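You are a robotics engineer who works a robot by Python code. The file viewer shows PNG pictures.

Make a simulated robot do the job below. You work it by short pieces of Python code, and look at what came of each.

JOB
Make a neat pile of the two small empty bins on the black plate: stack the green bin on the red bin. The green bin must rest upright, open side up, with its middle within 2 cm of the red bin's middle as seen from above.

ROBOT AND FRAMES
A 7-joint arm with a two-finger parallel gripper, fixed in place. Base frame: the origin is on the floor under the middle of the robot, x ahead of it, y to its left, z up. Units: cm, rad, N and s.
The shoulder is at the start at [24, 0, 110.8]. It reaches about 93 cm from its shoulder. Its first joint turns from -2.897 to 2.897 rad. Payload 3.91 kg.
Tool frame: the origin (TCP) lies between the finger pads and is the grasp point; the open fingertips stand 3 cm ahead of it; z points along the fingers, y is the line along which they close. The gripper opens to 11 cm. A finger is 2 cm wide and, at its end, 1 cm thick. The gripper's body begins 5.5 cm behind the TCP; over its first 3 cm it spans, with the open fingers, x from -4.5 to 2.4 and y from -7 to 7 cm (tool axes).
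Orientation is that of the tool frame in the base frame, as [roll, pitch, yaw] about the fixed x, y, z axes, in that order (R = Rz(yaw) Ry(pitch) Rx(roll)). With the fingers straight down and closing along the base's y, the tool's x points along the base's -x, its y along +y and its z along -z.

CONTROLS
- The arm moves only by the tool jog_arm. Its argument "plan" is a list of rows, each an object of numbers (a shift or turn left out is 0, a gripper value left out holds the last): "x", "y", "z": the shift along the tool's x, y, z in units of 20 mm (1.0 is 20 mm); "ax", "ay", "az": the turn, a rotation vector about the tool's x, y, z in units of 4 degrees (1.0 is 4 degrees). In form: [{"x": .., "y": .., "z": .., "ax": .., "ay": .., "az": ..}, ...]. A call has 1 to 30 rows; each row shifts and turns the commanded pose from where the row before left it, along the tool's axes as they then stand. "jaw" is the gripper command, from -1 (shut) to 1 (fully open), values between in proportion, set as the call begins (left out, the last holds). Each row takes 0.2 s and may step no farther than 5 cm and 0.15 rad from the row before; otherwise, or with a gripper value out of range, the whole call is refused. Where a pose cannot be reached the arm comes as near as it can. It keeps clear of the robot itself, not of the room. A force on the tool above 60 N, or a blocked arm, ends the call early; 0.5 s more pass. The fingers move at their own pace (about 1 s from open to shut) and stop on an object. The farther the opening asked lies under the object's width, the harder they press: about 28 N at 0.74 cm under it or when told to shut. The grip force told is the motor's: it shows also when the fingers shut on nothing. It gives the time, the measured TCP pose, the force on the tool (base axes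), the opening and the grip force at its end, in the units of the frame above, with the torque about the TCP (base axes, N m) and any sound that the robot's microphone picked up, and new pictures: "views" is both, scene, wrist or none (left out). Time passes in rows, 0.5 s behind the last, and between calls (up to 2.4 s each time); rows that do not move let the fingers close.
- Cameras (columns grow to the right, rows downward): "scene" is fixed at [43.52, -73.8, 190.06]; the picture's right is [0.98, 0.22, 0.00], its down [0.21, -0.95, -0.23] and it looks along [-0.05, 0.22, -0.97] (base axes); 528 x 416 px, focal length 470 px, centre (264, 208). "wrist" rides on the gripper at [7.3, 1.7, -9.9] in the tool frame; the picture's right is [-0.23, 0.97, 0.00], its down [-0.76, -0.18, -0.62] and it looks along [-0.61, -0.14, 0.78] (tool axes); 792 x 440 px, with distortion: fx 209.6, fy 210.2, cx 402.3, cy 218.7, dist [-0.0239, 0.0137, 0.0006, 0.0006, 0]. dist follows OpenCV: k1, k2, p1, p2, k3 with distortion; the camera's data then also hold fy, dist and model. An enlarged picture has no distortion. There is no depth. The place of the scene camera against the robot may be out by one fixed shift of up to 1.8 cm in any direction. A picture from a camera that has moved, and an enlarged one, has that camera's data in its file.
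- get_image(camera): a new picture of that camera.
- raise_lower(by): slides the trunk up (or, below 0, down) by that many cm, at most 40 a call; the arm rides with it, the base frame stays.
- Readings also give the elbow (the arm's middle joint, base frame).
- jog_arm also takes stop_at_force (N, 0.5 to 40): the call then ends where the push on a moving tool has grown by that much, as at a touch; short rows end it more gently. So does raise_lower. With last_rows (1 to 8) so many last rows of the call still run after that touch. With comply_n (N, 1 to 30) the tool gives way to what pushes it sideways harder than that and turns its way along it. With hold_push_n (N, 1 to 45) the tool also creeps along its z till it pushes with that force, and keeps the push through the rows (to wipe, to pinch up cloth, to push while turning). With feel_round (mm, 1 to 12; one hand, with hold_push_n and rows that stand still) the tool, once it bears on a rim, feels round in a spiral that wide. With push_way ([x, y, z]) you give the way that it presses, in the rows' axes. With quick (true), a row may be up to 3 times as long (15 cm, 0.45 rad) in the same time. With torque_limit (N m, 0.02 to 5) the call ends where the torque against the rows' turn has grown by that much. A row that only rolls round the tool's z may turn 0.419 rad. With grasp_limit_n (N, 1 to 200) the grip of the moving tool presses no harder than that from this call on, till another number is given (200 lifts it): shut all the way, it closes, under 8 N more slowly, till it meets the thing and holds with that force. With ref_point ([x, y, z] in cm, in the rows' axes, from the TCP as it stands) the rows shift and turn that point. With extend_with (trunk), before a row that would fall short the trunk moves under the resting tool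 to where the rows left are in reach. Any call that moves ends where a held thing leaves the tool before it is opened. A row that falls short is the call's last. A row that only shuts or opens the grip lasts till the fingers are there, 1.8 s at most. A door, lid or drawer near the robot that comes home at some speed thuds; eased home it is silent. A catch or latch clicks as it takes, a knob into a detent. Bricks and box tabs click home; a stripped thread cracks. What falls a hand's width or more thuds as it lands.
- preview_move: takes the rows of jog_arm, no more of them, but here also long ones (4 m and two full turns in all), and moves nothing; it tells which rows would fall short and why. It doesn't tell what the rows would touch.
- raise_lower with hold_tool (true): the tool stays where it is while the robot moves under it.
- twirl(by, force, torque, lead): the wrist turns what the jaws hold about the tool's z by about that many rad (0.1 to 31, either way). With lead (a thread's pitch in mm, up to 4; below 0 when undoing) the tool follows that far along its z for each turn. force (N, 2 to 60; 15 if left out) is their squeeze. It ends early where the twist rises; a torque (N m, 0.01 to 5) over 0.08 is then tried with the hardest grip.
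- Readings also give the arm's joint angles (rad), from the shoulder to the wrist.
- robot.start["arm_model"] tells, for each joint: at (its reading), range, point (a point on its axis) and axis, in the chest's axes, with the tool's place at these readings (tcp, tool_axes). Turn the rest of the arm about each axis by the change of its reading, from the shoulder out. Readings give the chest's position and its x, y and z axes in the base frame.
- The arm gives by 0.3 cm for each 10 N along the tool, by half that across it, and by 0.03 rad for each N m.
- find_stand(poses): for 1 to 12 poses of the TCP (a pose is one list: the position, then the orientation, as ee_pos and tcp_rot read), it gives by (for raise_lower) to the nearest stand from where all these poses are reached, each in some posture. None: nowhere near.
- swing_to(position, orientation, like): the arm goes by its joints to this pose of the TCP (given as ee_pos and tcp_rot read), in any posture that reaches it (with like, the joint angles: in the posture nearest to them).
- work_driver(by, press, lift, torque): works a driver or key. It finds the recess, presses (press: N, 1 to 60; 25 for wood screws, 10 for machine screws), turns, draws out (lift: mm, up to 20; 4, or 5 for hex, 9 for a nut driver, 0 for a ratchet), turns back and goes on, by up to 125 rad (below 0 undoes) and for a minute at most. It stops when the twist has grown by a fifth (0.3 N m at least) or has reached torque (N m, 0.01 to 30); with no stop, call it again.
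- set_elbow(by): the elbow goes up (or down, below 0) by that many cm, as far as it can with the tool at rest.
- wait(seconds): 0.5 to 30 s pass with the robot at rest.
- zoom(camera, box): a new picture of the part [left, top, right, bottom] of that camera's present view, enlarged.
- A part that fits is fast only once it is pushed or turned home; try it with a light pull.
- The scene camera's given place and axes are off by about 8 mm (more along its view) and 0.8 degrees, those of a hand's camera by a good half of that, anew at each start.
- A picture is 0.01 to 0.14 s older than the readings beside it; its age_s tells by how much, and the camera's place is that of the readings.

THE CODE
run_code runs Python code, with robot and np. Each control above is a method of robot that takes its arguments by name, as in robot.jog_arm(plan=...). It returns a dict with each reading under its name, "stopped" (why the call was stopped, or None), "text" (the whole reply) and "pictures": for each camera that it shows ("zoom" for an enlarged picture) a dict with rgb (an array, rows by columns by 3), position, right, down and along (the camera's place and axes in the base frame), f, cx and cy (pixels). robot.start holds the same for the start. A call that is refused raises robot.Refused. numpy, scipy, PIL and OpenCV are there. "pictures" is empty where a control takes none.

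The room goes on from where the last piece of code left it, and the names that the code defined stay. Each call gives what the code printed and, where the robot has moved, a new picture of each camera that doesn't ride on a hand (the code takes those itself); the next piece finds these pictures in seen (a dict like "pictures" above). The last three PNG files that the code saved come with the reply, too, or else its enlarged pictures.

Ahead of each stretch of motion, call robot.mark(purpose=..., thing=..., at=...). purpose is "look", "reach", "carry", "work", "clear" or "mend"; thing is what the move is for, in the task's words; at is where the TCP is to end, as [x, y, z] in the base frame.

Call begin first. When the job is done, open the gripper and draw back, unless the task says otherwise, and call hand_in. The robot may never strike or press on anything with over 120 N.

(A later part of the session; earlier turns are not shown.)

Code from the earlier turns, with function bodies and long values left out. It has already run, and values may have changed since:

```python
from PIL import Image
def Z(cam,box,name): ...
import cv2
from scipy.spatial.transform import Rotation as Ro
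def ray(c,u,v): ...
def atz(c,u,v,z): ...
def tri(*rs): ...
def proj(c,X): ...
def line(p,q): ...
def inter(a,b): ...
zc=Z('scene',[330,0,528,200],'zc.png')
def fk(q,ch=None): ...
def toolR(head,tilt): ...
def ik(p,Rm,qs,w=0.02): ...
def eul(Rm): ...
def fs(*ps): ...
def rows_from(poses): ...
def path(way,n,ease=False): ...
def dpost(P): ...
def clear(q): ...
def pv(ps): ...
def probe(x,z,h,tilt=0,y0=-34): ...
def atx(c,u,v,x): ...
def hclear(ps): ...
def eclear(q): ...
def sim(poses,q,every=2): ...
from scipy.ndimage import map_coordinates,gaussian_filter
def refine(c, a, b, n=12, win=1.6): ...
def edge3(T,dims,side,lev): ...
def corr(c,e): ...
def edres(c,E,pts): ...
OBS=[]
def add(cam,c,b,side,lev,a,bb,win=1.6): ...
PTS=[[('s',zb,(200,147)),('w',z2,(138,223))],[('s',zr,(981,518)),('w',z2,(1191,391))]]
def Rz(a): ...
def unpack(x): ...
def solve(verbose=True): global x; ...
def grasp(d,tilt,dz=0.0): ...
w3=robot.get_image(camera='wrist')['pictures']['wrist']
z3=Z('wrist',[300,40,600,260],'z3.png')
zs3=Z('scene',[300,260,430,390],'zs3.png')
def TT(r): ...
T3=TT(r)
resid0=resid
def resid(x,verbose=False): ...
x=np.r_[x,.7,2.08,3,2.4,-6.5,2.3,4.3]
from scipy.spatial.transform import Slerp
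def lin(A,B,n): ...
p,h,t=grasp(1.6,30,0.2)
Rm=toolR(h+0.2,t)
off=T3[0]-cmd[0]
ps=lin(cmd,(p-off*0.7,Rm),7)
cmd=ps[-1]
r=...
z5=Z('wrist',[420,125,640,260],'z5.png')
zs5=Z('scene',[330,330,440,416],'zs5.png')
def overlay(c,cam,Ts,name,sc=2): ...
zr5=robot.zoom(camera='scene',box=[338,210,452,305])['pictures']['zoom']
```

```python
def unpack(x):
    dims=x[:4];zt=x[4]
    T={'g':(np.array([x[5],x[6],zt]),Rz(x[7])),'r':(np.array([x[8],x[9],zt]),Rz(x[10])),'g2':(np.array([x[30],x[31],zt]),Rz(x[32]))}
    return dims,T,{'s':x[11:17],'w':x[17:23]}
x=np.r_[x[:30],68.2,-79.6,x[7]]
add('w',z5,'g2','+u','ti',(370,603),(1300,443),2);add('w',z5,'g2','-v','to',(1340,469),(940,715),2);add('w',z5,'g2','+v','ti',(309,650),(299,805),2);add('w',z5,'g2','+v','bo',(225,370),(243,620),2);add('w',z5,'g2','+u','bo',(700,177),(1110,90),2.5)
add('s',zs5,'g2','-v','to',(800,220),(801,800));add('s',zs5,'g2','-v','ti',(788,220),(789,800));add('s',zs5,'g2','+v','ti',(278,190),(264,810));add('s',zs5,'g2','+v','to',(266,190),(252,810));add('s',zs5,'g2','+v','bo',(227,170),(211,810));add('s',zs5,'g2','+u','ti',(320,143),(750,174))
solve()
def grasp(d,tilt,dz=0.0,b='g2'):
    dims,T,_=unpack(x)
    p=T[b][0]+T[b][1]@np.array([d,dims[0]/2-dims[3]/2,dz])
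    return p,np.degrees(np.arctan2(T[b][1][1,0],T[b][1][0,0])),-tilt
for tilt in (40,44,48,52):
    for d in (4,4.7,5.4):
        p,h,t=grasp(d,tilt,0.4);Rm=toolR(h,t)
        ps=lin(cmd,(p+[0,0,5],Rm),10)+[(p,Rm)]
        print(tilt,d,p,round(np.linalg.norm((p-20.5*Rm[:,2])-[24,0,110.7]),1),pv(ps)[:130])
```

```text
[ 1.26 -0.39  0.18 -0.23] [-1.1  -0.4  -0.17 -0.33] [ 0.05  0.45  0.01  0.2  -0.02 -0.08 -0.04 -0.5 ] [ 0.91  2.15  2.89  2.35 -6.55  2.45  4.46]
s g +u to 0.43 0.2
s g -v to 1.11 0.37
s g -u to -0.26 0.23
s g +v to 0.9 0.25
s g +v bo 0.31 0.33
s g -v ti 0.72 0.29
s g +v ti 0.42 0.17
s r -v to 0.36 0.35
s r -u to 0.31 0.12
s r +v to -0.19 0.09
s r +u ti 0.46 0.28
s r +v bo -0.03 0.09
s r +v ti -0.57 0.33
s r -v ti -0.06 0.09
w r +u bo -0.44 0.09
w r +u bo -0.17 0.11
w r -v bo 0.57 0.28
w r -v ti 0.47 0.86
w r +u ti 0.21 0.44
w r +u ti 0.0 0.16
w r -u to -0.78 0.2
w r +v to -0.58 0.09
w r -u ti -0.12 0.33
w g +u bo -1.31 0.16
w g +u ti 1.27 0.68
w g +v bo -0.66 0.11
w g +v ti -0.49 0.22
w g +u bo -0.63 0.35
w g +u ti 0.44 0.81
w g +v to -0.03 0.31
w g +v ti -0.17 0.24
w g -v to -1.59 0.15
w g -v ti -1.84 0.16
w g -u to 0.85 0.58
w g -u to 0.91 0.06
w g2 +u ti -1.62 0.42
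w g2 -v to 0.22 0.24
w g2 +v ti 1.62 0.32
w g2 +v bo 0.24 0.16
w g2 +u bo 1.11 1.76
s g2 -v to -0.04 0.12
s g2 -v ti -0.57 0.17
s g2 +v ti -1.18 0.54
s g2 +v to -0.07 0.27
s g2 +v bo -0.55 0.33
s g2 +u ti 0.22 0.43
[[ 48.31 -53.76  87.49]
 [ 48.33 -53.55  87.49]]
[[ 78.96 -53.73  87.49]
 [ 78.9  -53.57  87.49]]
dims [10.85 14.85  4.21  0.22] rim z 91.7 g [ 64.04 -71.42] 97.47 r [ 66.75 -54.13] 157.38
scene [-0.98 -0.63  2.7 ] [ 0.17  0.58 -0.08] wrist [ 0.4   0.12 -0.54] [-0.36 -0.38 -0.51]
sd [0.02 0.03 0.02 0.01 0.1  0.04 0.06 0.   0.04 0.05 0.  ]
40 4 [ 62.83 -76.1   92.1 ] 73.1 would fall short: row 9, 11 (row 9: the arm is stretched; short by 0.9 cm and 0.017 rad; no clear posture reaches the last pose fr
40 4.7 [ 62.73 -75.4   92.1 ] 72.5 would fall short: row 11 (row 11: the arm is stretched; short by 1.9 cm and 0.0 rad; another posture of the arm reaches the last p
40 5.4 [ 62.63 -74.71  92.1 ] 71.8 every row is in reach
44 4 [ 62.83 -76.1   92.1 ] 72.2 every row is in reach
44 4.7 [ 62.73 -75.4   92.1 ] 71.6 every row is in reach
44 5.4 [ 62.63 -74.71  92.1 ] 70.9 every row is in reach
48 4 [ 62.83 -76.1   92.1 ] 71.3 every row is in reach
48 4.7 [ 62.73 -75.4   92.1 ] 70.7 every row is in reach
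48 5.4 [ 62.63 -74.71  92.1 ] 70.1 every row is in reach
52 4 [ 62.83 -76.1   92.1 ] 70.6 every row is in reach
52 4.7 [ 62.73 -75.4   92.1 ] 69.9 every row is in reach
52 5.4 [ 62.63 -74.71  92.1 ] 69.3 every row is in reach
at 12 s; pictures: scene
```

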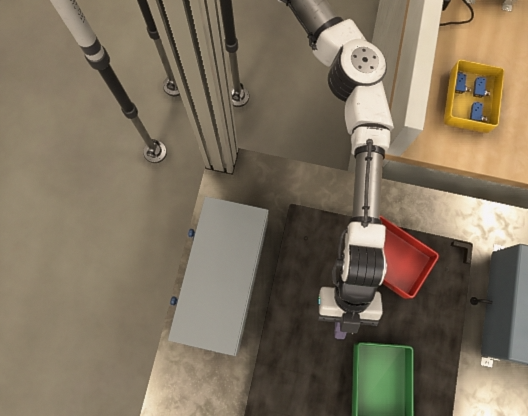

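```python
VW={}
def vid(c):
    return VW.setdefault(tuple(np.round(c['position'],2)),len(VW))
for o in OBS:
    if o[0]=='w': vid(o[1])
print(VW,vid(w3))
x=np.r_[x[:33],np.zeros(6*len(VW))]
def cam_(x,cam,c):
    if cam=='s': return corr(c,x[11:17])
    i=vid(c);return corr(c,x[17:23]+x[33+6*i:39+6*i])
def resid(x,verbose=False):
    dims,T,ce=unpack(x);out=[]
    for cam,c,b,side,lev,pts in OBS:
        e=edres(cam_(x,cam,c),edge3(T[b],dims,side,lev),pts);out.append(e/1.2)
        if verbose and abs(e.mean())>.5: print(cam,b,side,lev,round(e.mean(),2),round(e.std(),2))
    for P in PTS:
        A=[atz(cam_(x,cam,c),u[0]/2,u[1]/2,x[4]-dims[2]) for cam,c,u in P]
        out.append((np.array(A)-np.mean(A,0))[:,:2].ravel()/0.1)
        if verbose: print(tri(*[ray(cam_(x,cam,c),u[0]/2,u[1]/2) for cam,c,u in P]))
    a,g,zt,sx,sz,y1,y2=x[23:30]
    W=lambda P:np.array(P)@T3[1].T+T3[0]
    e1=proj(corr(z3,x[17:23]),W([[a,-g,zt],[a,g,zt]]))-np.array([[465,575],[707,526]])/2
    e2=proj(corr(zs3,x[11:17]),W([[-a,-g,zt],[-a,g,zt]]))-np.array([[332,398],[473,412]])/2
    e3=proj(corr(w3,x[17:23]),W([[sx,-y2,sz],[sx,-y1,sz],[sx,y1,sz],[sx,y2,sz]]))-np.array([[502,595],[610,582],[922,543],[1073,524]])/2
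    out+= [x[11:14]/[.9,.9,1.2],x[14:17]/0.009,x[17:20]/0.3,x[20:23]/0.005,(x[33:].reshape(-1,6)/[.06,.06,.06,.003,.003,.003]).ravel()]
    return np.r_[np.concatenate(out),e1.ravel(),e2.ravel()*.6,e3.ravel()*2,(a-1)/.1,(g-2.1)/.08,(zt-3)/.1,(sx-2.4)/.3,(sz+6.5)/1]
solve();print(x[30:32],np.degrees(x[32]));print(x[33:].reshape(-1,6)*[1,1,1,100,100,100])
for z in (100,101,102): print('upstand corner',atz(corr(zc,x[11:17]),541/2,525/2,z))
p,h,t=grasp(4.7,48,0.0);Rm=toolR(h,t);u=Rz(np.radians(h))[:,0]
pre=p+3.6*u+[0,0,4.6]
cw=[*cmd[0],97.35,-30];print(eul(toolR(*cw[3:])),eul(cmd[1]))
ps=path([cw,[cmd[0][0]+.5,cmd[0][1]+.5,95,97.35,-36],[*pre,h,t]],8,ease=True)
qq=sim(ps+lin(ps[-1],(p,Rm),6)[1:],np.array(r['joint angles']),2)
print(pv([cmd]+ps[1:]+lin(ps[-1],(p,Rm),6)[1:]))
pp,hp,tp=grasp(4.7,48,4.2,'r')
pc=path([[*p,h,t],[*(p+[-.3,2,6]),h+2,t],[*(pp+[0,-3,3.5]),hp-10,t],[*(pp+[0,0,1]),hp,t]],16)
sim(pc,qq,2)
```

```text
{(np.float64(50.3), np.float64(-33.04), np.float64(119.28)): 0, (np.float64(58.41), np.float64(-56.14), np.float64(101.39)): 1, (np.float64(58.74), np.float64(-59.22), np.float64(96.46)): 2} 1
w g +u bo -1.14 0.16
w g +u ti 1.39 0.72
w g2 +u ti -0.93 0.97
w g2 +u bo 0.99 1.79
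s g2 +v ti -0.51 0.4
s g2 +v to 0.59 0.16
(array([ 48.34, -53.75,  87.02]), [0.0, 0.0])
(array([ 79.19, -53.75,  86.96]), [0.01, 0.01])
dims [10.91 14.92  4.21  0.22] rim z 91.42 g [ 64.13 -71.54] 97.34 r [ 66.82 -54.18] 157.38
scene [-1.02 -0.56  2.58] [ 0.17  0.59 -0.01] wrist [ 0.35 -0.07 -0.34] [-0.38 -0.2  -0.55]
sd [0.04 0.05 0.03 0.01 0.16 0.06 0.1  0.   0.07 0.09 0.  ]
[ 68.71 -79.44] 98.34559262774272
[[-0.02  0.04  0.    0.02 -0.06 -0.06]
 [ 0.04  0.03 -0.14  0.06  0.06  0.08]
 [-0.04 -0.1   0.05 -0.18 -0.02  0.5 ]]
upstand corner [ 62.39 -29.61 100.  ]
upstand corner [ 62.16 -30.1  101.  ]
upstand corner [ 61.93 -30.59 102.  ]
[3.14 0.52 1.7 ] [3.14 0.52 1.7 ]
0 [ 58.47 -70.69  91.5 ] [ 0.68  1.49  1.44  0.8  -1.41 -1.09 -0.02] 0.0 [ 49.8  -25.12 108.4 ] [22.39 28.83] 7.4
2 [ 58.59 -70.29  93.47] [ 0.63  1.51  1.43  0.88 -1.4  -1.07 -0.06] 0.0 [ 51.05 -23.82 108.93] [23.67 28.32] 6.1
4 [ 59.11 -70.21  95.17] [ 0.57  1.51  1.42  0.96 -1.37 -1.01 -0.1 ] 0.0 [ 52.33 -22.28 108.94] [24.92 28.05] 4.8
6 [ 60.67 -71.01  95.87] [ 0.55  1.48  1.4   0.97 -1.34 -0.91 -0.09] 0.0 [ 52.85 -21.54 108.22] [25.76 29.04] 4.5
8 [ 62.22 -72.01  96.02] [ 0.55  1.46  1.39  0.93 -1.33 -0.82 -0.05] 0.0 [ 52.74 -21.58 107.47] [25.92 30.36] 4.9
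10 [ 62.37 -73.02  94.72] [ 0.59  1.45  1.38  0.86 -1.35 -0.79 -0.01] 0.0 [ 51.72 -22.81 106.99] [24.74 31.09] 6.1
12 [ 62.59 -74.56  92.73] [ 0.67  1.43  1.36  0.71 -1.38 -0.76  0.09] 0.0 [ 49.72 -24.93 106.35] [22.46 32.24] 8.4
14 [ 62.74 -75.57  91.42] [ 0.74  1.42  1.33  0.58 -1.42 -0.74  0.17] 0.0 [ 47.93 -26.61 106.09] [20.41 33.01] 10.5
every row is in reach
0 [ 62.74 -75.57  91.42] [ 0.74  1.42  1.33  0.58 -1.42 -0.74  0.17] 0.0 [ 47.93 -26.61 106.09] [20.41 33.01] 10.5
2 [ 62.6  -74.6   95.65] [ 0.67  1.47  1.36  0.73 -1.38 -0.8   0.05] 0.0 [ 49.96 -24.9  107.83] [22.61 32.23] 7.9
4 [ 62.38 -73.18  97.59] [ 0.6   1.49  1.38  0.87 -1.32 -0.83 -0.1 ] 0.0 [ 51.73 -23.   108.64] [24.64 31.08] 5.7
6 [ 61.97 -71.02  98.19] [ 0.51  1.51  1.43  1.06 -1.17 -0.86 -0.38] 0.0 [ 53.58 -20.61 109.1 ] [25.95 29.23] 3.4
8 [ 61.43 -68.25  98.63] [ 0.45  1.53  1.47  1.24 -0.98 -0.97 -0.72] 0.0 [ 54.9  -18.62 109.64] [25.42 27.13] 1.8
10 [ 60.9  -65.2   98.93] [ 0.41  1.55  1.49  1.38 -0.84 -1.14 -1.02] 0.0 [ 55.55 -17.52 110.14] [23.19 25.34] 0.9
12 [ 60.52 -62.22  99.09] [ 0.4   1.56  1.5   1.47 -0.77 -1.33 -1.25] 0.0 [ 55.78 -17.11 110.55] [21.05 22.97] 1.0
14 [ 60.43 -59.62  98.93] [ 0.39  1.56  1.51  1.52 -0.74 -1.47 -1.4 ] 0.0 [ 55.91 -16.87 110.65] [19.69 21.57] 1.0
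16 [ 60.43 -57.31  96.62] [ 0.38  1.53  1.54  1.56 -0.7  -1.57 -1.53] 0.0 [ 56.03 -16.61 109.53] [18.8  20.66] 0.3
at 12 s; pictures: scene
```

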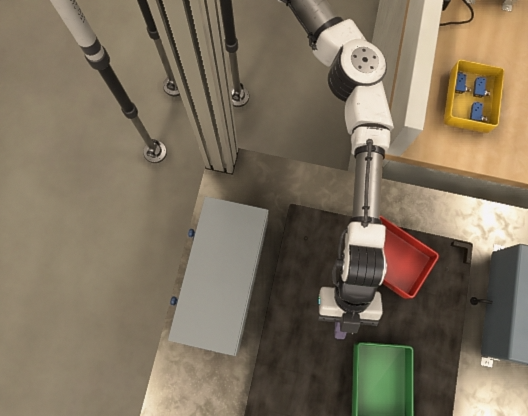

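```python
def gmask(im):
    im=im.astype(int);return (im[...,1]-im[...,0]>18)&(im[...,1]-im[...,2]>18)
m0=gmask(robot.get_image(camera='scene')['pictures']['scene']['rgb'])
def same():
    m=gmask(robot.get_image(camera='scene')['pictures']['scene']['rgb'])
    A=m[330:,395:];B=m0[330:,395:];return (A&B).sum()/(A|B).sum()
robot.mark(purpose='mend',thing='green bin',at=[float(v) for v in p])
r=robot.jog_arm(plan=rows_from([cmd]+ps[1:]),jaw=-0.4);cmd=ps[-1]
print(r['text'],cmd[0]);iou=same();print(iou)
z6=robot.zoom(camera='wrist',box=[330,60,660,280])['pictures']['zoom']
if iou>0.85 and r['stopped'] is None:
    ps=lin(cmd,(p,Rm),6)
    r=robot.jog_arm(plan=rows_from(ps),views='wrist');cmd=ps[-1]
    print(r['text'],cmd[0],same())
    Image.fromarray(r['pictures']['wrist']['rgb']).resize((1584,880),Image.LANCZOS).save('w7.png')
    zs7=Z('scene',[310,310,440,416],'zs7.png')
```

```text
time_s: 13.6
ee_pos: [62.22, -72.01, 96.1]
tcp_rot: [-3.134, 0.833, 1.721]
wrist_force: [-0.2, -0.3, -0.4]
torque: [0.0, -0.03, 0.0]
finger_gap: 3.29
finger_force: 0.0
joint angles: [0.546, 1.468, 1.398, 0.937, -1.347, -0.815, -0.058]
elbow: [53.01, -21.71, 107.66]
joints allow a turn about the tool's z of: [2.967, -2.967]
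trunk travel left (down, up): [-62.3, 5.9]
chest position: [13.97, 0.01, 110.78]
chest axes: [[1.0, 0.0, -0.0001], [0.0, 1.0, 0.0001], [0.0001, -0.0001, 1.0]] [ 62.22 -72.01  96.02]
0.999251497005988
time_s: 15.3
ee_pos: [62.76, -75.47, 91.59]
tcp_rot: [-3.137, 0.835, 1.721]
wrist_force: [1.3, 0.8, -0.5]
torque: [-0.03, 0.01, 0.02]
finger_gap: 3.29
finger_force: 0.0
joint angles: [0.74, 1.419, 1.33, 0.586, -1.417, -0.75, 0.173]
elbow: [48.38, -26.51, 106.16]
joints allow a turn about the tool's z of: [2.793, -3.142]
trunk travel left (down, up): [-62.3, 5.9]
chest position: [13.96, 0.02, 110.78]
chest axes: [[1.0, 0.0, 0.0], [0.0, 1.0, -0.0001], [0.0, 0.0001, 1.0]] [ 62.74 -75.57  91.42] 0.9992509363295881
zs7.png {'position': array([ 43.52, -73.8 , 190.06]), 'right': array([0.98, 0.22, 0.  ]), 'down': array([ 0.21, -0.95, -0.23]), 'along': array([-0.05,  0.22, -0.97]), 'f': 1846.2, 'cx': -171.6, 'cy': -400.3, 'age_s': 0.072} (416, 528, 3)
at 15 s; pictures: scene, w7.png, zs7.png
```

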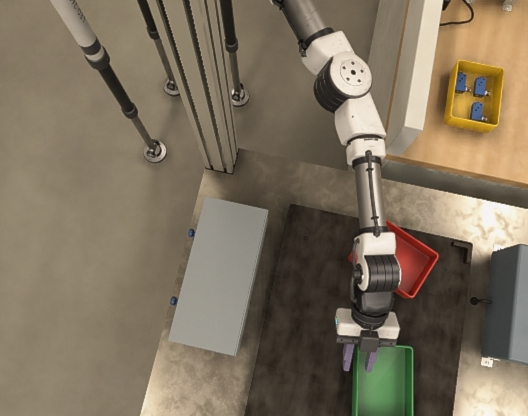

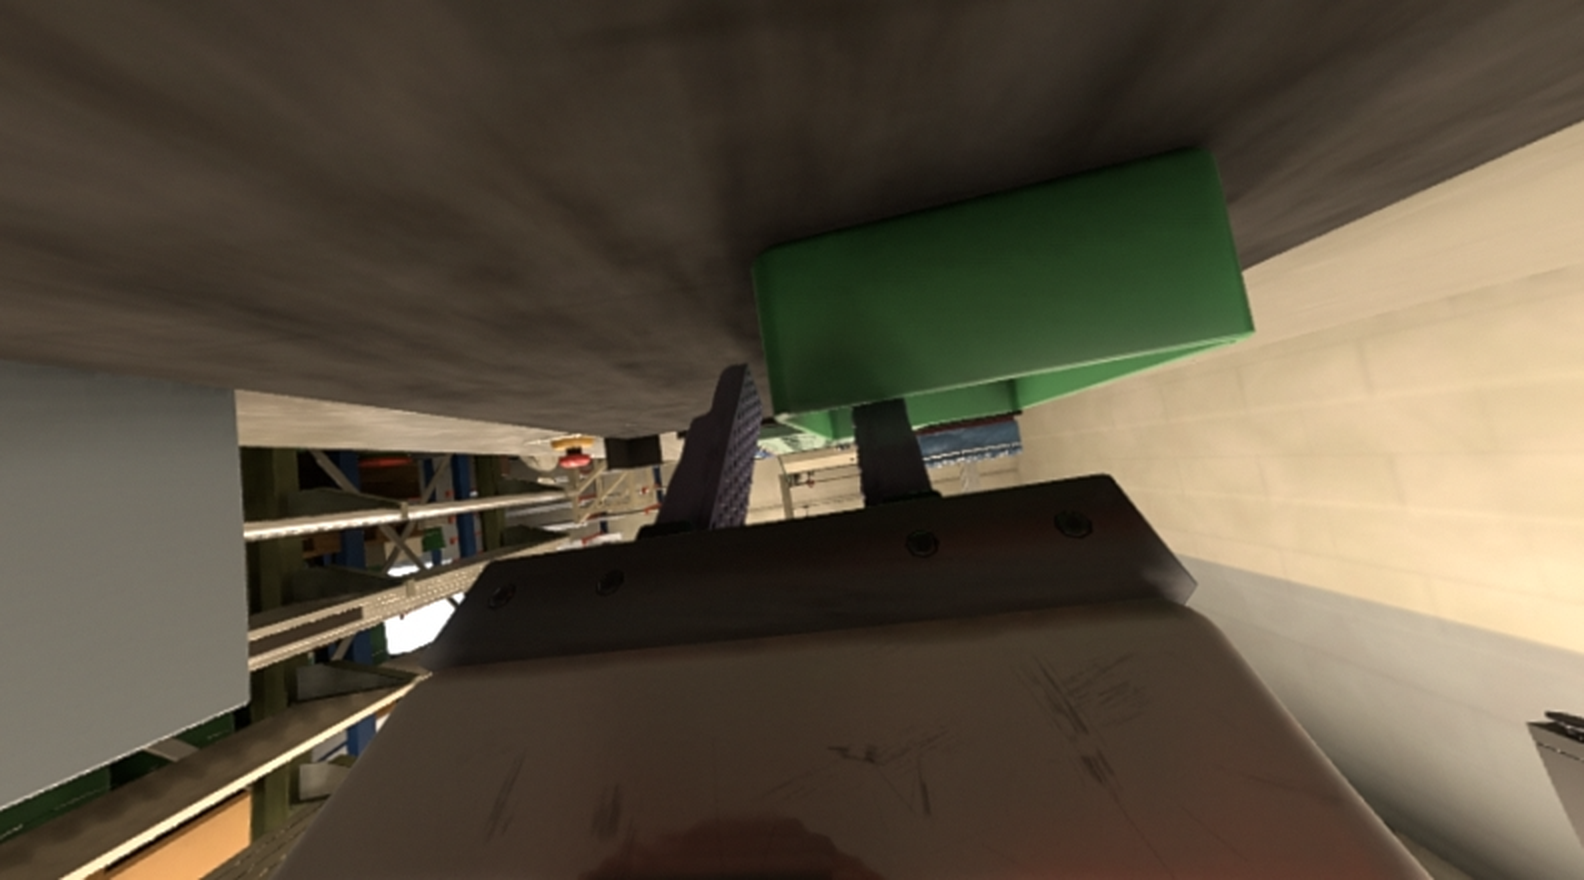

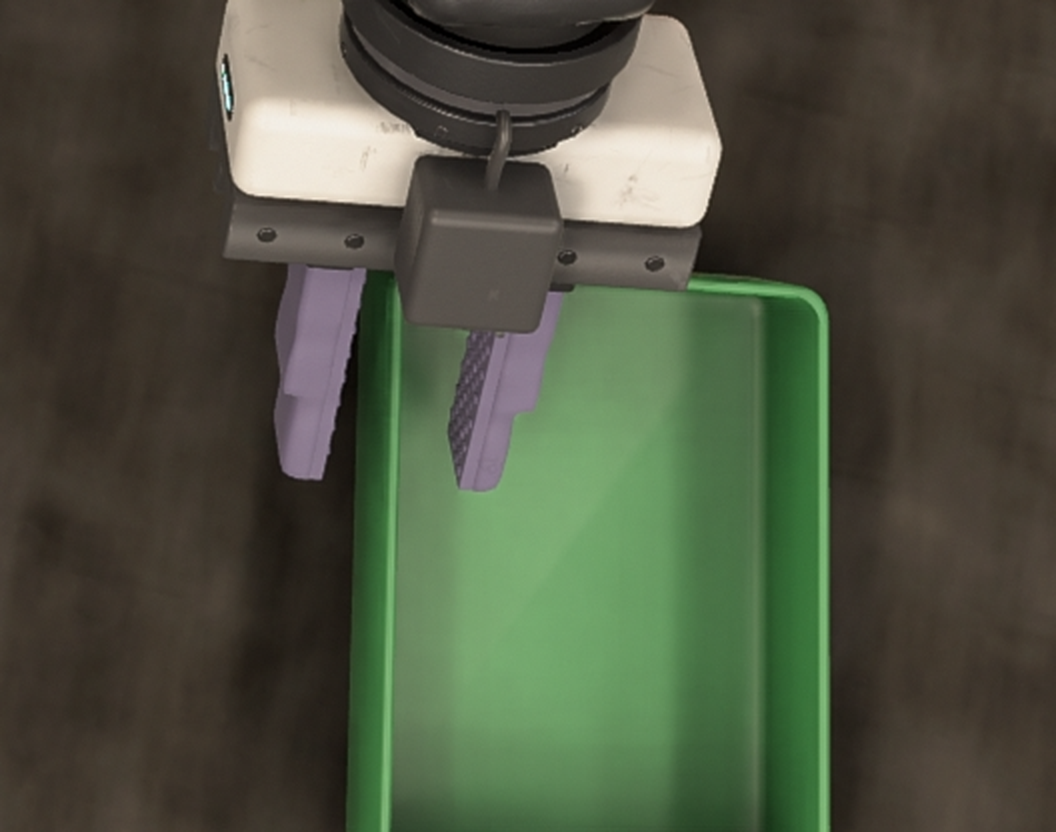

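```python
BOX=[350,40,660,240]
z7=robot.zoom(camera='wrist',box=BOX)['pictures']['zoom']
robot.mark(purpose='reach',thing='green bin',at=[float(v) for v in p])
r=robot.jog_arm(plan=[{'x':0}],jaw=-1)
print(r['text'],same());T8=TT(r)
z8=Z('wrist',BOX,'z8.png')
zs8=Z('scene',[310,310,440,416],'zs8.png')
```

```text
time_s: 16.0
ee_pos: [62.75, -75.5, 91.59]
tcp_rot: [-3.137, 0.835, 1.719]
wrist_force: [0.5, -0.1, -0.5]
mean force: [-0.04, -0.17, 0.01]
torque: [-0.01, -0.04, -0.04]
finger_gap: 0.27
finger_force: 27.6
joint angles: [0.742, 1.419, 1.328, 0.586, -1.417, -0.749, 0.173]
elbow: [47.87, -26.83, 105.91]
joints allow a turn about the tool's z of: [2.793, -3.142]
trunk travel left (down, up): [-62.3, 5.9]
chest position: [13.96, 0.01, 110.78]
chest axes: [[1.0, 0.0, 0.0], [0.0, 1.0, 0.0], [0.0, 0.0, 1.0]] 0.9487544483985765
z8.png {'position': array([ 62.77, -63.23,  92.68]), 'right': array([ 0.99, -0.01,  0.17]), 'down': array([-0.17, -0.07,  0.98]), 'along': array([ 0.  , -1.  , -0.07]), 'f': 458.1, 'cx': 171.6, 'cy': 394.1, 'age_s': 0.05} (441, 792, 3)
zs8.png {'position': array([ 43.52, -73.8 , 190.06]), 'right': array([0.98, 0.22, 0.  ]), 'down': array([ 0.21, -0.95, -0.23]), 'along': array([-0.05,  0.22, -0.97]), 'f': 1846.2, 'cx': -171.6, 'cy': -400.3, 'age_s': 0.087} (416, 528, 3)
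at 16 s; pictures: scene, z8.png, zs8.png
```

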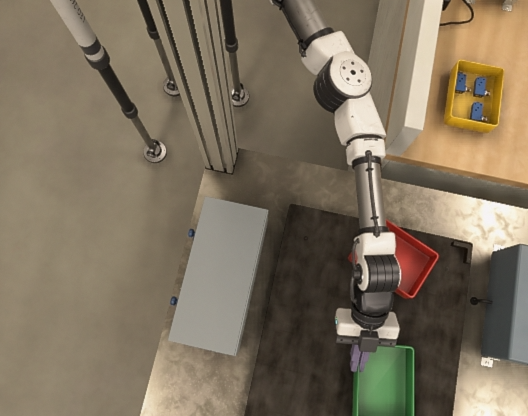

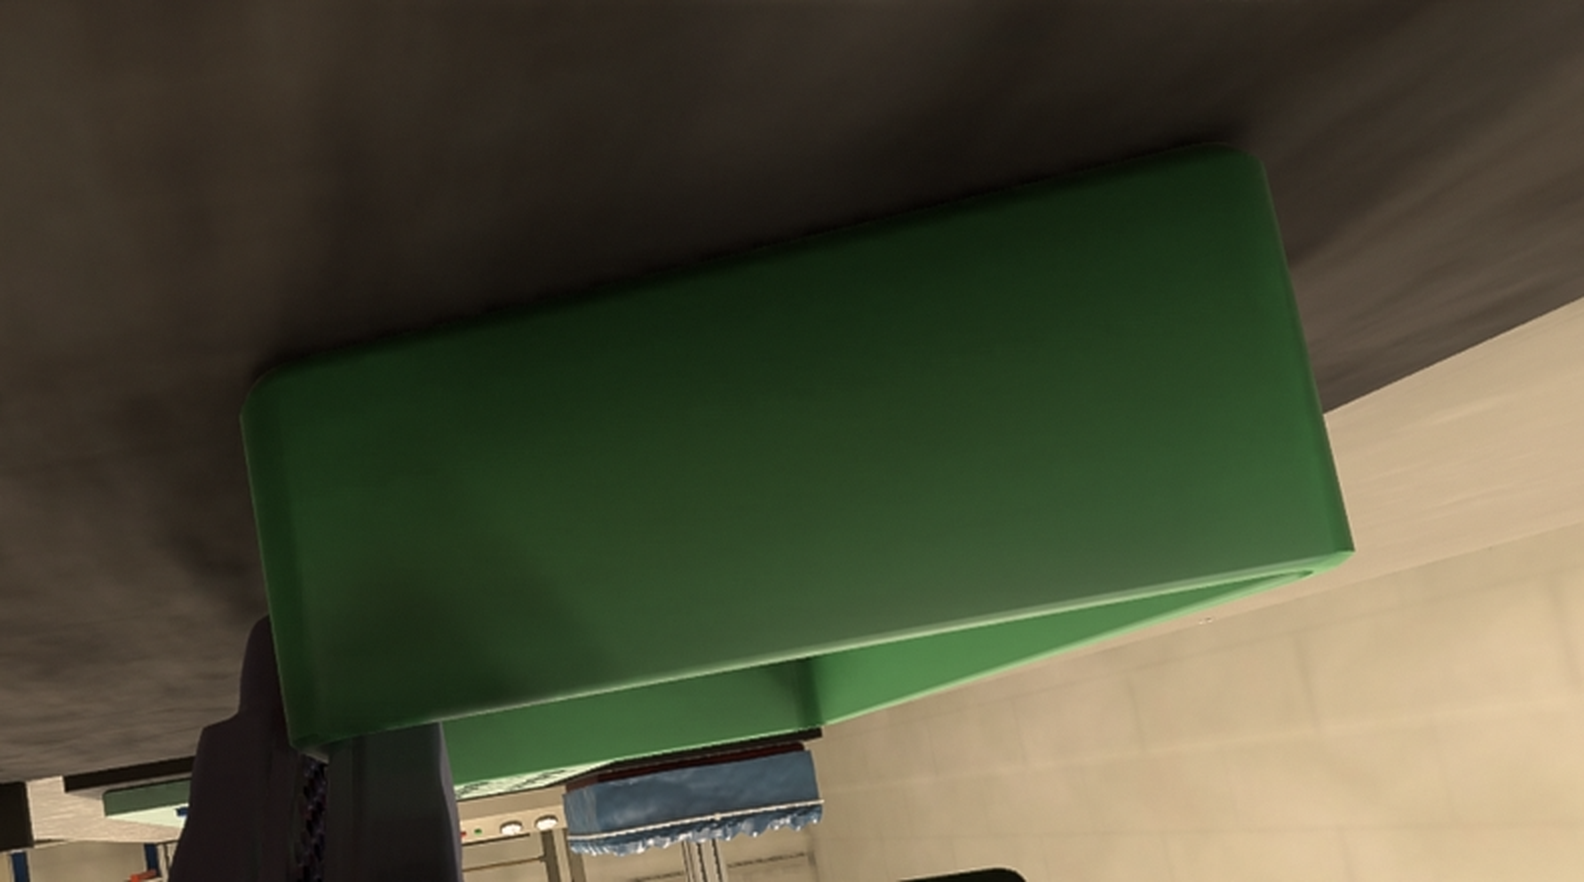

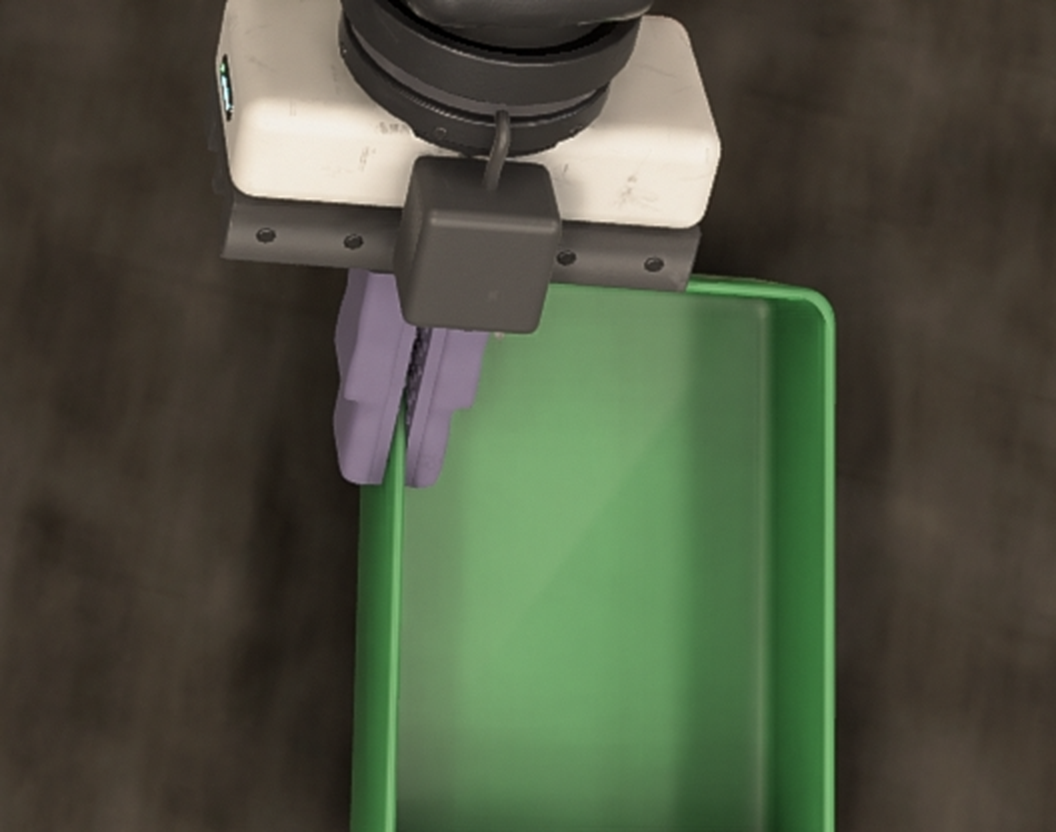

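```python
def gm(im):
    im=gaussian_filter(im.astype(float),(1,1,0));return (im[...,1]>1.25*im[...,0])&(im[...,1]>1.25*im[...,2])
def held():
    z=robot.zoom(camera='wrist',box=BOX)['pictures']['zoom'];A=gm(z['rgb']);B=gm(z8['rgb']);return (A&B).sum()/(A|B).sum()
pp,hp,tp=grasp(4.75,48,4.2,'r')
lift=p+[-.3,2.2,7]
pa=path([[*p,h,t],[*(p+[-.05,.4,3]),h,t],[*lift,h+1,t]],6,ease=True)
pb=path([[*lift,h+1,t],[*(0.5*(lift+pp)+[0,0,2.3]),(h+hp)/2,t],[*(pp+[0,0,2.5]),hp,t]],14,ease=True)
print(pv(pa+pb[1:]))
assert pv(pa+pb[1:]).startswith('every')
robot.mark(purpose='carry',thing='green bin',at=[float(v) for v in pp])
r=robot.jog_arm(plan=rows_from([cmd]+pa[1:]));cmd=pa[-1];hh=held()
print(r['text'],hh)
if r['stopped'] is None and hh>0.9:
    r=robot.jog_arm(plan=rows_from([cmd]+pb[1:]));cmd=pb[-1]
    print(r['text'],held(),cmd[0],eul(cmd[1]).round(3).tolist())
T9=TT(r)
w9=robot.get_image(camera='wrist')['pictures']['wrist']
Image.fromarray(w9['rgb']).resize((1584,880),Image.LANCZOS).save('w9.png')
z9=Z('wrist',BOX,'z9.png')
zs9=Z('scene',[338,205,460,305],'zs9.png')
```

```text
every row is in reach
time_s: 17.7
ee_pos: [62.62, -73.27, 98.45]
tcp_rot: [-3.133, 0.838, 1.742]
wrist_force: [-0.6, 0.1, -1.4]
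torque: [0.02, 0.02, 0.03]
finger_gap: 0.27
finger_force: 27.7
joint angles: [0.599, 1.508, 1.381, 0.852, -1.372, -0.833, -0.04]
elbow: [51.83, -23.1, 109.4]
joints allow a turn about the tool's z of: [2.967, -2.967]
trunk travel left (down, up): [-62.3, 5.9]
chest position: [13.97, -0.0, 110.81]
chest axes: [[1.0, 0.0, -0.0001], [0.0, 1.0, 0.0002], [0.0001, -0.0002, 1.0]] 0.9746807629575167
time_s: 20.8
ee_pos: [60.39, -57.17, 98.23]
tcp_rot: [-3.139, 0.834, 2.745]
wrist_force: [0.1, -0.3, -1.7]
torque: [-0.02, 0.06, 0.03]
finger_gap: 0.27
finger_force: 28.5
joint angles: [0.379, 1.614, 1.587, 1.562, -0.78, -1.539, -1.564]
elbow: [56.02, -16.62, 112.69]
joints allow a turn about the tool's z of: [4.887, -2.443]
trunk travel left (down, up): [-62.3, 5.9]
chest position: [14.04, -0.02, 110.97]
chest axes: [[1.0, 0.0, 0.0], [0.0, 1.0, 0.0], [0.0, 0.0, 1.0]] 0.9550885589578524 [ 60.38 -57.29  98.12] [-3.142, 0.838, 2.747]
z9.png {'position': array([ 49.76, -50.97,  99.46]), 'right': array([0.52, 0.84, 0.17]), 'down': array([-0.02, -0.18,  0.98]), 'along': array([ 0.86, -0.51, -0.07]), 'f': 458.1, 'cx': 171.6, 'cy': 394.1, 'age_s': 0.039} (441, 792, 3)
zs9.png {'position': array([ 43.52, -73.8 , 190.06]), 'right': array([0.98, 0.22, 0.  ]), 'down': array([ 0.21, -0.95, -0.23]), 'along': array([-0.05,  0.22, -0.97]), 'f': 1956.9, 'cx': -297.6, 'cy': 12.5, 'age_s': 0.076} (416, 528, 3)
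at 21 s; pictures: scene, w9.png, z9.png, zs9.png
```

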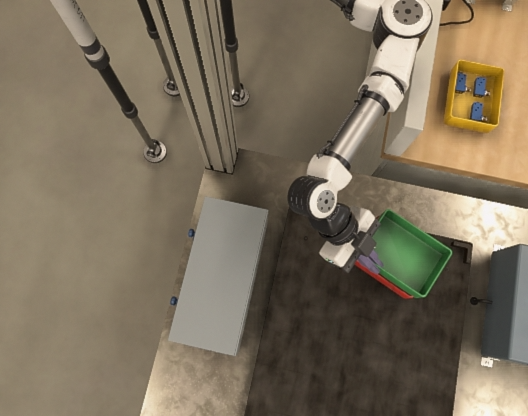

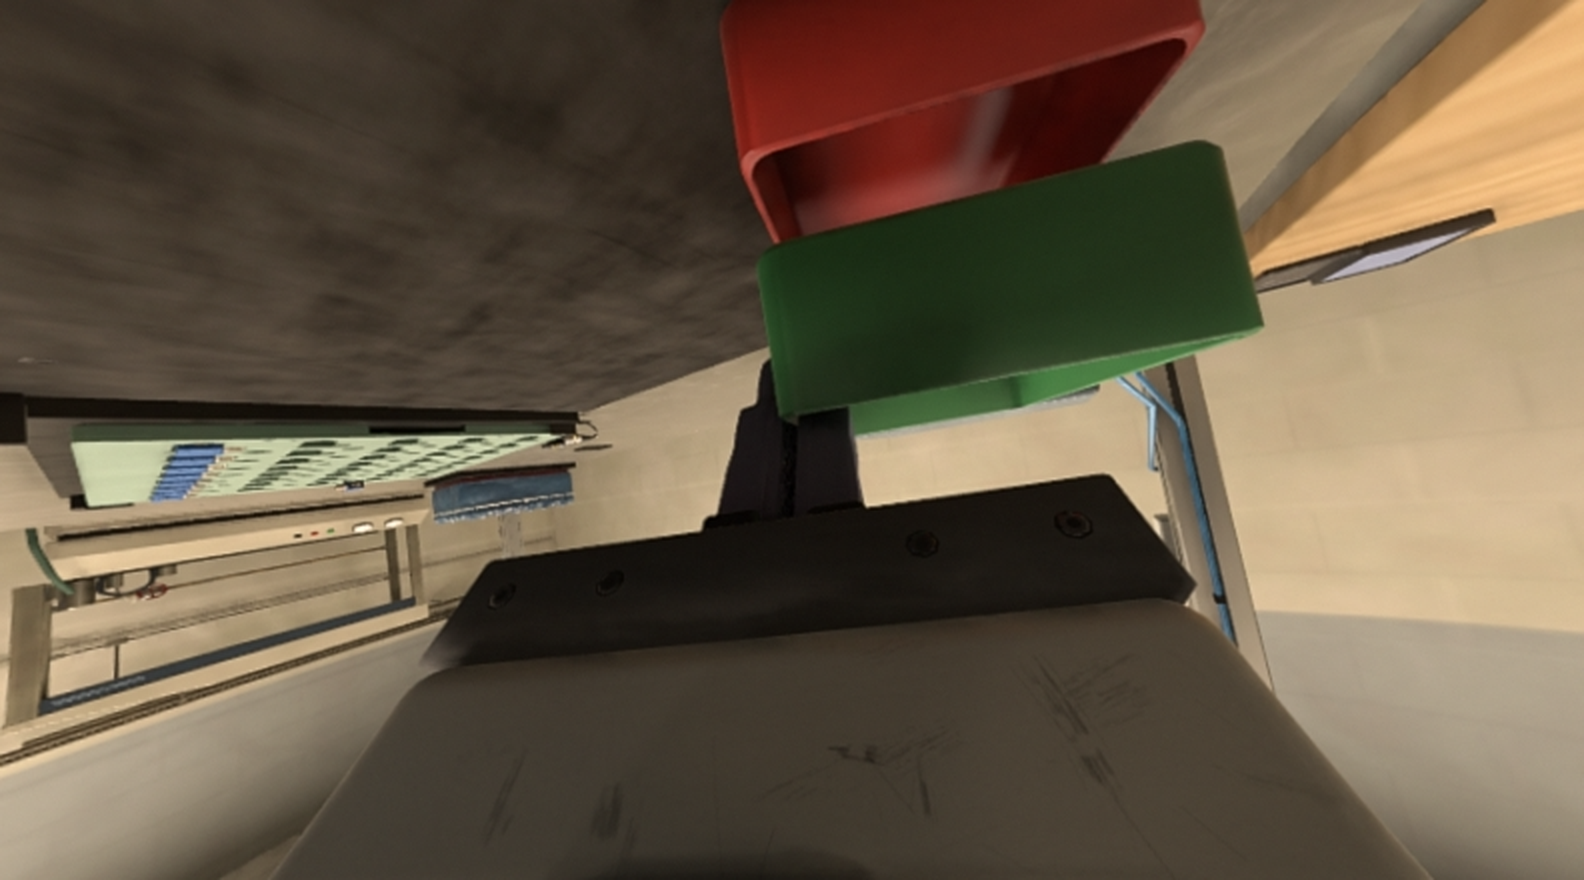

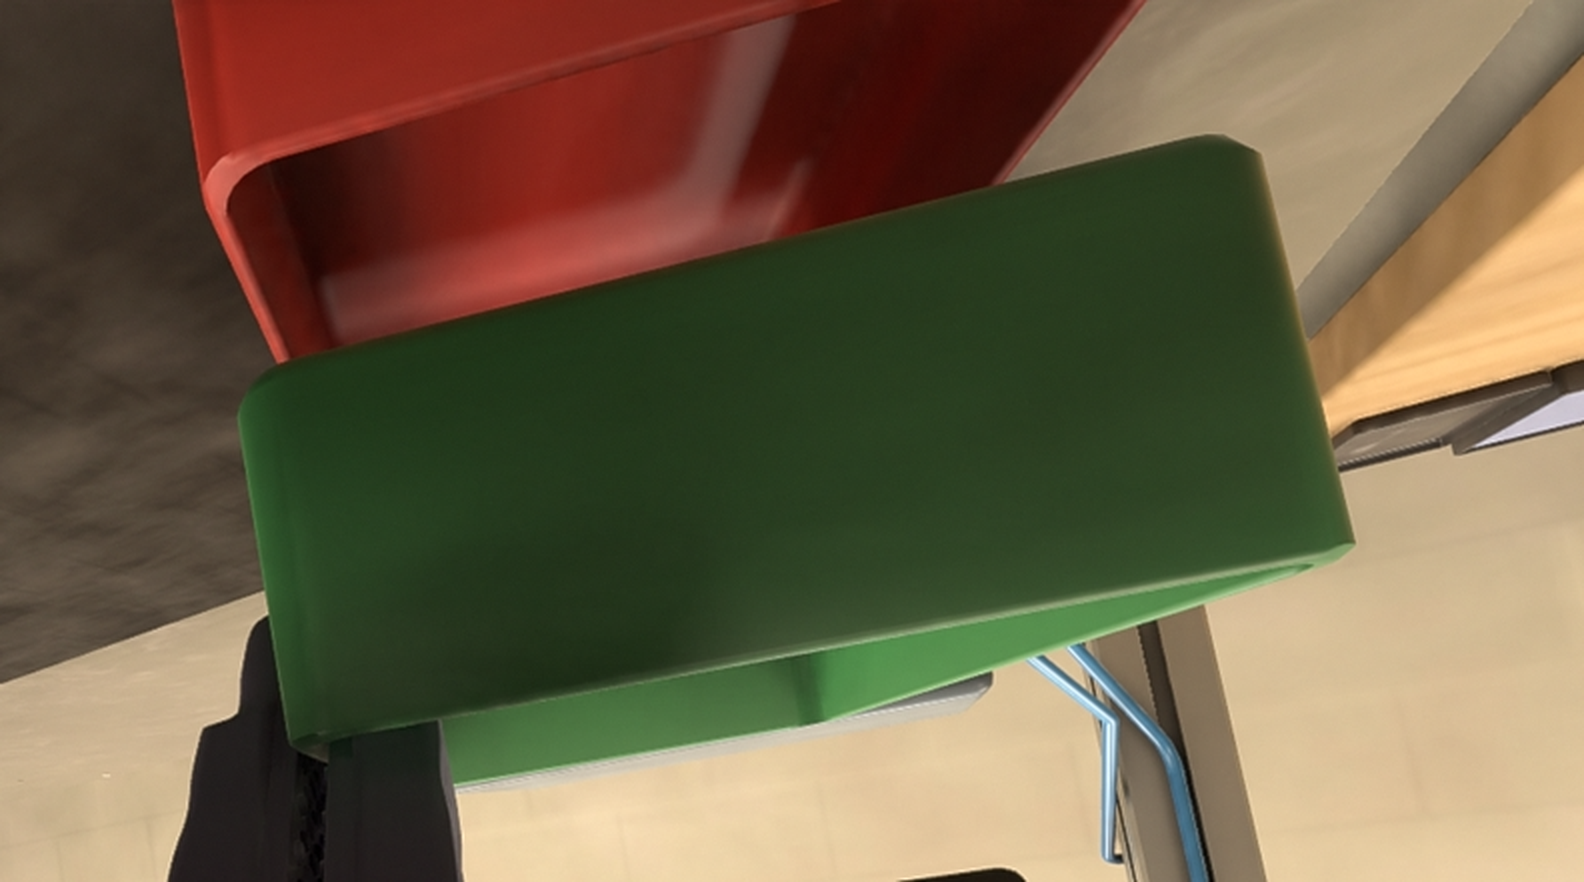

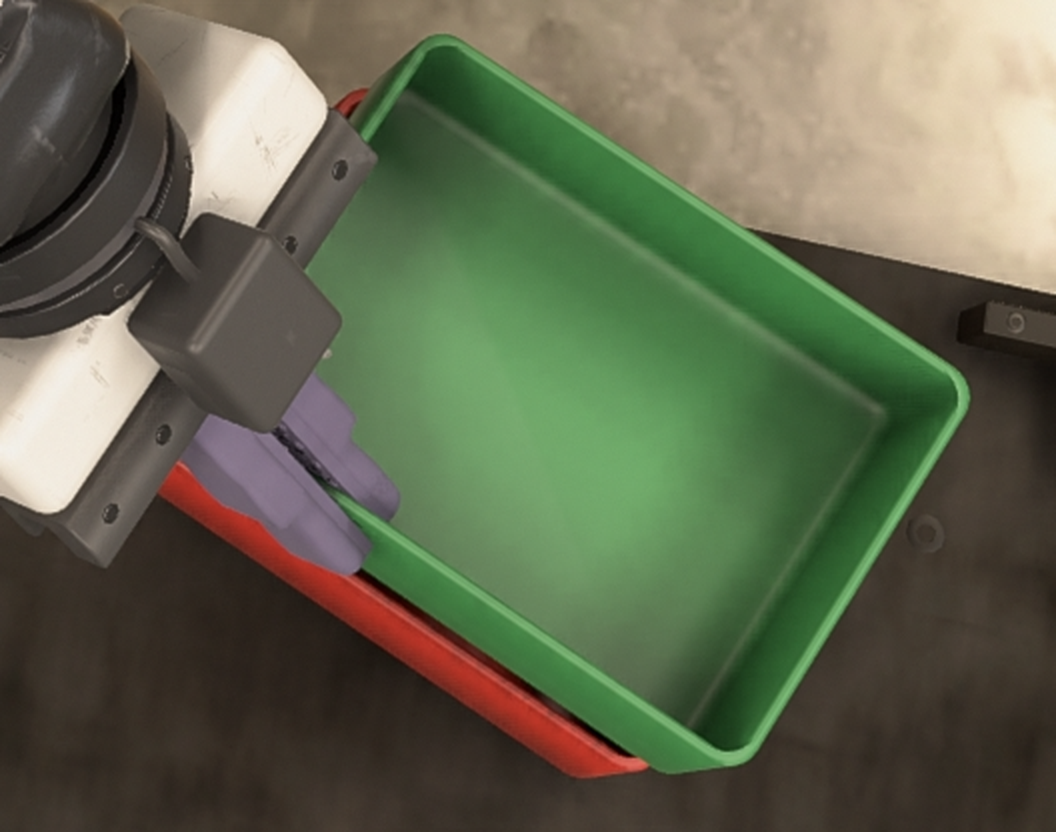

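```python
z10=Z('wrist',[345,0,645,190],'z10.png')
```

```text
z10.png {'position': array([ 49.76, -50.97,  99.46]), 'right': array([0.52, 0.84, 0.17]), 'down': array([-0.02, -0.18,  0.98]), 'along': array([ 0.86, -0.51, -0.07]), 'f': 481.4, 'cx': 182.5, 'cy': 506.5, 'age_s': 0.039} (441, 792, 3)
at 21 s; pictures: z10.png
```

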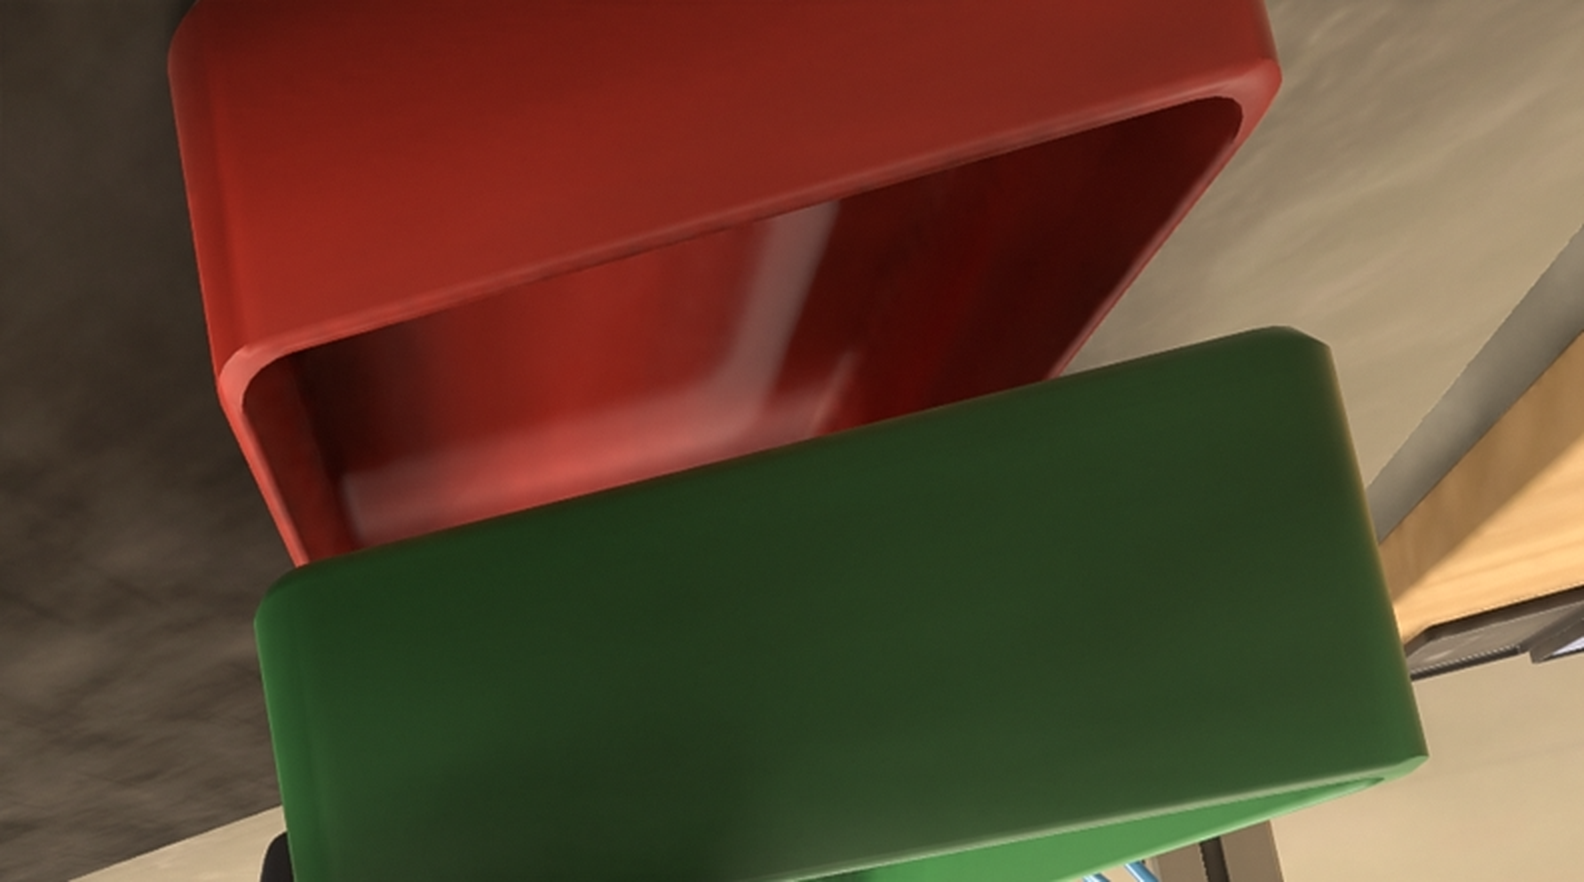

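```python
edge3_old=edge3
def edge3(T,dims,side,lev):
    if side in('L','R'):
        W,Lg,H,t=dims[:4];rc=dims[4];w=W/2;l=Lg/2
        a=[l-rc,w] if side=='L' else [l-rc*.5,-(w-rc*.134)]
        return np.array([[*a,0],[*a,-H]])@T[1].T+T[0]
    return edge3_old(T,dims[:4],side,lev)
add('w',z10,'r','L','',(172,95),(216,360),2);add('w',z10,'r','R','',(1266,8),(1279,55),2);add('w',z10,'r','+u','ti',(310,348),(440,309),2);add('w',z10,'r','+u','ti',(850,197),(1180,103),2)
add('w',z10,'r','+v','to',(228,420),(291,555),2);add('w',z10,'r','-v','to',(1258,128),(1072,360),2);add('w',z10,'r','+v','ti',(250,435),(302,550),2)
add('w',z10,'g3','L','',(257,640),(285,815),2);add('w',z10,'g3','R','',(1336,365),(1424,740),2);add('w',z10,'g3','+u','bo',(330,560),(1240,332),2)
add('w',z9,'g3','+u','ti',(460,718),(1240,572),2);add('w',z9,'g3','-v','to',(1300,578),(850,712),2);add('w',z9,'g3','-u','to',(470,781),(800,725),2)
add('s',zs9,'g3','-v','to',(470,44),(945,359));add('s',zs9,'g3','-u','to',(960,424),(762,742));add('s',zs9,'g3','-v','ti',(465,53),(940,369));add('s',zs9,'g3','-u','ti',(951,418),(752,737));add('s',zs9,'g3','+v','bo',(375,581),(635,757));add('s',zs9,'g3','+v','ti',(410,535),(700,737));add('s',zs9,'g3','+u','ti',(424,58),(372,136))
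print(vid(z10),vid(z9),len(x))
NV=8
x=np.r_[x,np.zeros(33+6*NV-len(x)),0.8,66.8,-54.2,98.1,0,0,np.radians(157.3)]
def unpack(x):
    k=33+6*NV;dims=np.r_[x[:4],x[k]];zt=x[4]
    T={'g':(np.array([x[5],x[6],zt]),Rz(x[7])),'r':(np.array([x[8],x[9],zt]),Rz(x[10])),'g2':(np.array([x[30],x[31],zt]),Rz(x[32]))}
    for i,v in enumerate(x[k+1:].reshape(-1,6)): T['g%d'%(3+i)]=(v[:3],Ro.from_euler('xyz',v[3:]).as_matrix())
    return dims,T,{'s':x[11:17],'w':x[17:23]}
solve()
def rel(b):
    dims,T,_=unpack(x);Rr=T['r'][1]
    c=T[b][0]+T[b][1]@[0,0,-dims[2]]
    print('bottom centre in red frame',(Rr.T@(c-T['r'][0])).round(3).tolist(),'angles',np.degrees(eul(Rr.T@T[b][1])),'rc',dims[4])
rel('g3');print(x[33:57].reshape(-1,6)*[1,1,1,100,100,100])
```

```text
3 3 51
Traceback (most recent call last):
  File "code30", line 21, in <module>
    solve()
    ~~~~~^^
  File "code17", line 59, in solve
    o=least_squares(resid,x,loss='soft_l1');x=o.x
  File "code25", line 25, in resid
    out+= [x[11:14]/[.9,.9,1.2],x[14:17]/0.009,x[17:20]/0.3,x[20:23]/0.005,(x[33:].reshape(-1,6)/[.06,.06,.06,.003,.003,.003]).ravel()]
                                                                            ~~~~~~~~~~~~~~^^^^^^
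ValueError: cannot reshape array of size 55 into shape (6)
at 21 s; pictures: none, as the robot has not moved
```

```python
def resid(x,verbose=False):
    dims,T,ce=unpack(x);out=[];CC={}
    for cam,c,b,side,lev,pts in OBS:
        if id(c) not in CC: CC[id(c)]=cam_(x,cam,c)
        e=edres(CC[id(c)],edge3(T[b],dims,side,lev),pts);out.append(e/1.2)
        if verbose and abs(e.mean())>.5: print(cam,b,side,lev,round(e.mean(),2),round(e.std(),2))
    for P in PTS:
        A=[atz(cam_(x,cam,c),u[0]/2,u[1]/2,x[4]-dims[2]) for cam,c,u in P]
        out.append((np.array(A)-np.mean(A,0))[:,:2].ravel()/0.1)
        if verbose: print(tri(*[ray(cam_(x,cam,c),u[0]/2,u[1]/2) for cam,c,u in P]))
    a,g,zt,sx,sz,y1,y2=x[23:30]
    W=lambda P:np.array(P)@T3[1].T+T3[0]
    e1=proj(corr(z3,x[17:23]),W([[a,-g,zt],[a,g,zt]]))-np.array([[465,575],[707,526]])/2
    e2=proj(corr(zs3,x[11:17]),W([[-a,-g,zt],[-a,g,zt]]))-np.array([[332,398],[473,412]])/2
    e3=proj(corr(w3,x[17:23]),W([[sx,-y2,sz],[sx,-y1,sz],[sx,y1,sz],[sx,y2,sz]]))-np.array([[502,595],[610,582],[922,543],[1073,524]])/2
    out+= [x[11:14]/[.9,.9,1.2],x[14:17]/0.009,x[17:20]/0.3,x[20:23]/0.005,(x[33:33+6*NV].reshape(-1,6)/[.06,.06,.06,.003,.003,.003]).ravel()]
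    return np.r_[np.concatenate(out),e1.ravel(),e2.ravel()*.6,e3.ravel()*2,(a-1)/.1,(g-2.1)/.08,(zt-3)/.1,(sx-2.4)/.3,(sz+6.5)/1]
solve()
def rel(b):
    dims,T,_=unpack(x);Rr=T['r'][1]
    c=T[b][0]+T[b][1]@[0,0,-dims[2]]
    print('bottom centre in red frame',(Rr.T@(c-T['r'][0])).round(3).tolist(),'angles',np.degrees(eul(Rr.T@T[b][1])),'rc',dims[4])
rel('g3');print(x[33:57].reshape(-1,6)*[1,1,1,100,100,100])
```

```text
s g +u to 0.54 0.19
w r +u bo -0.6 0.05
w r +u ti 0.54 0.44
w g +u bo -1.47 0.16
w g +u ti 1.67 0.73
w g +u bo -0.6 0.24
w g +u ti 0.63 0.58
w g2 +u bo 0.7 1.77
s g2 +v ti -0.68 0.4
w g3 -v to 0.91 0.87
(array([ 48.29, -53.74,  86.95]), [0.0, 0.0])
(array([ 79.25, -53.7 ,  86.86]), [0.01, 0.01])
dims [10.94 14.95  4.29  0.22] rim z 91.38 g [ 64.15 -71.55] 97.42 r [ 66.84 -54.15] 157.42
scene [-1.07 -0.94  2.4 ] [-0.03  0.58 -0.04] wrist [ 0.32 -0.03 -0.41] [-0.23 -0.15 -0.63]
sd [0.04 0.05 0.02 0.01 0.13 0.06 0.08 0.   0.07 0.08 0.  ]
bottom centre in red frame [-0.141, 0.061, 2.402] angles [ 0.1  -0.34 -0.28] rc 0.626267139111134
[[-0.03  0.06 -0.03  0.01 -0.09 -0.05]
 [ 0.05  0.01 -0.11 -0.03  0.04  0.09]
 [-0.06 -0.11  0.01 -0.16  0.02  0.3 ]
 [-0.07 -0.01  0.09  0.23 -0.21 -0.09]]
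at 21 s; pictures: none, as the robot has not moved
```

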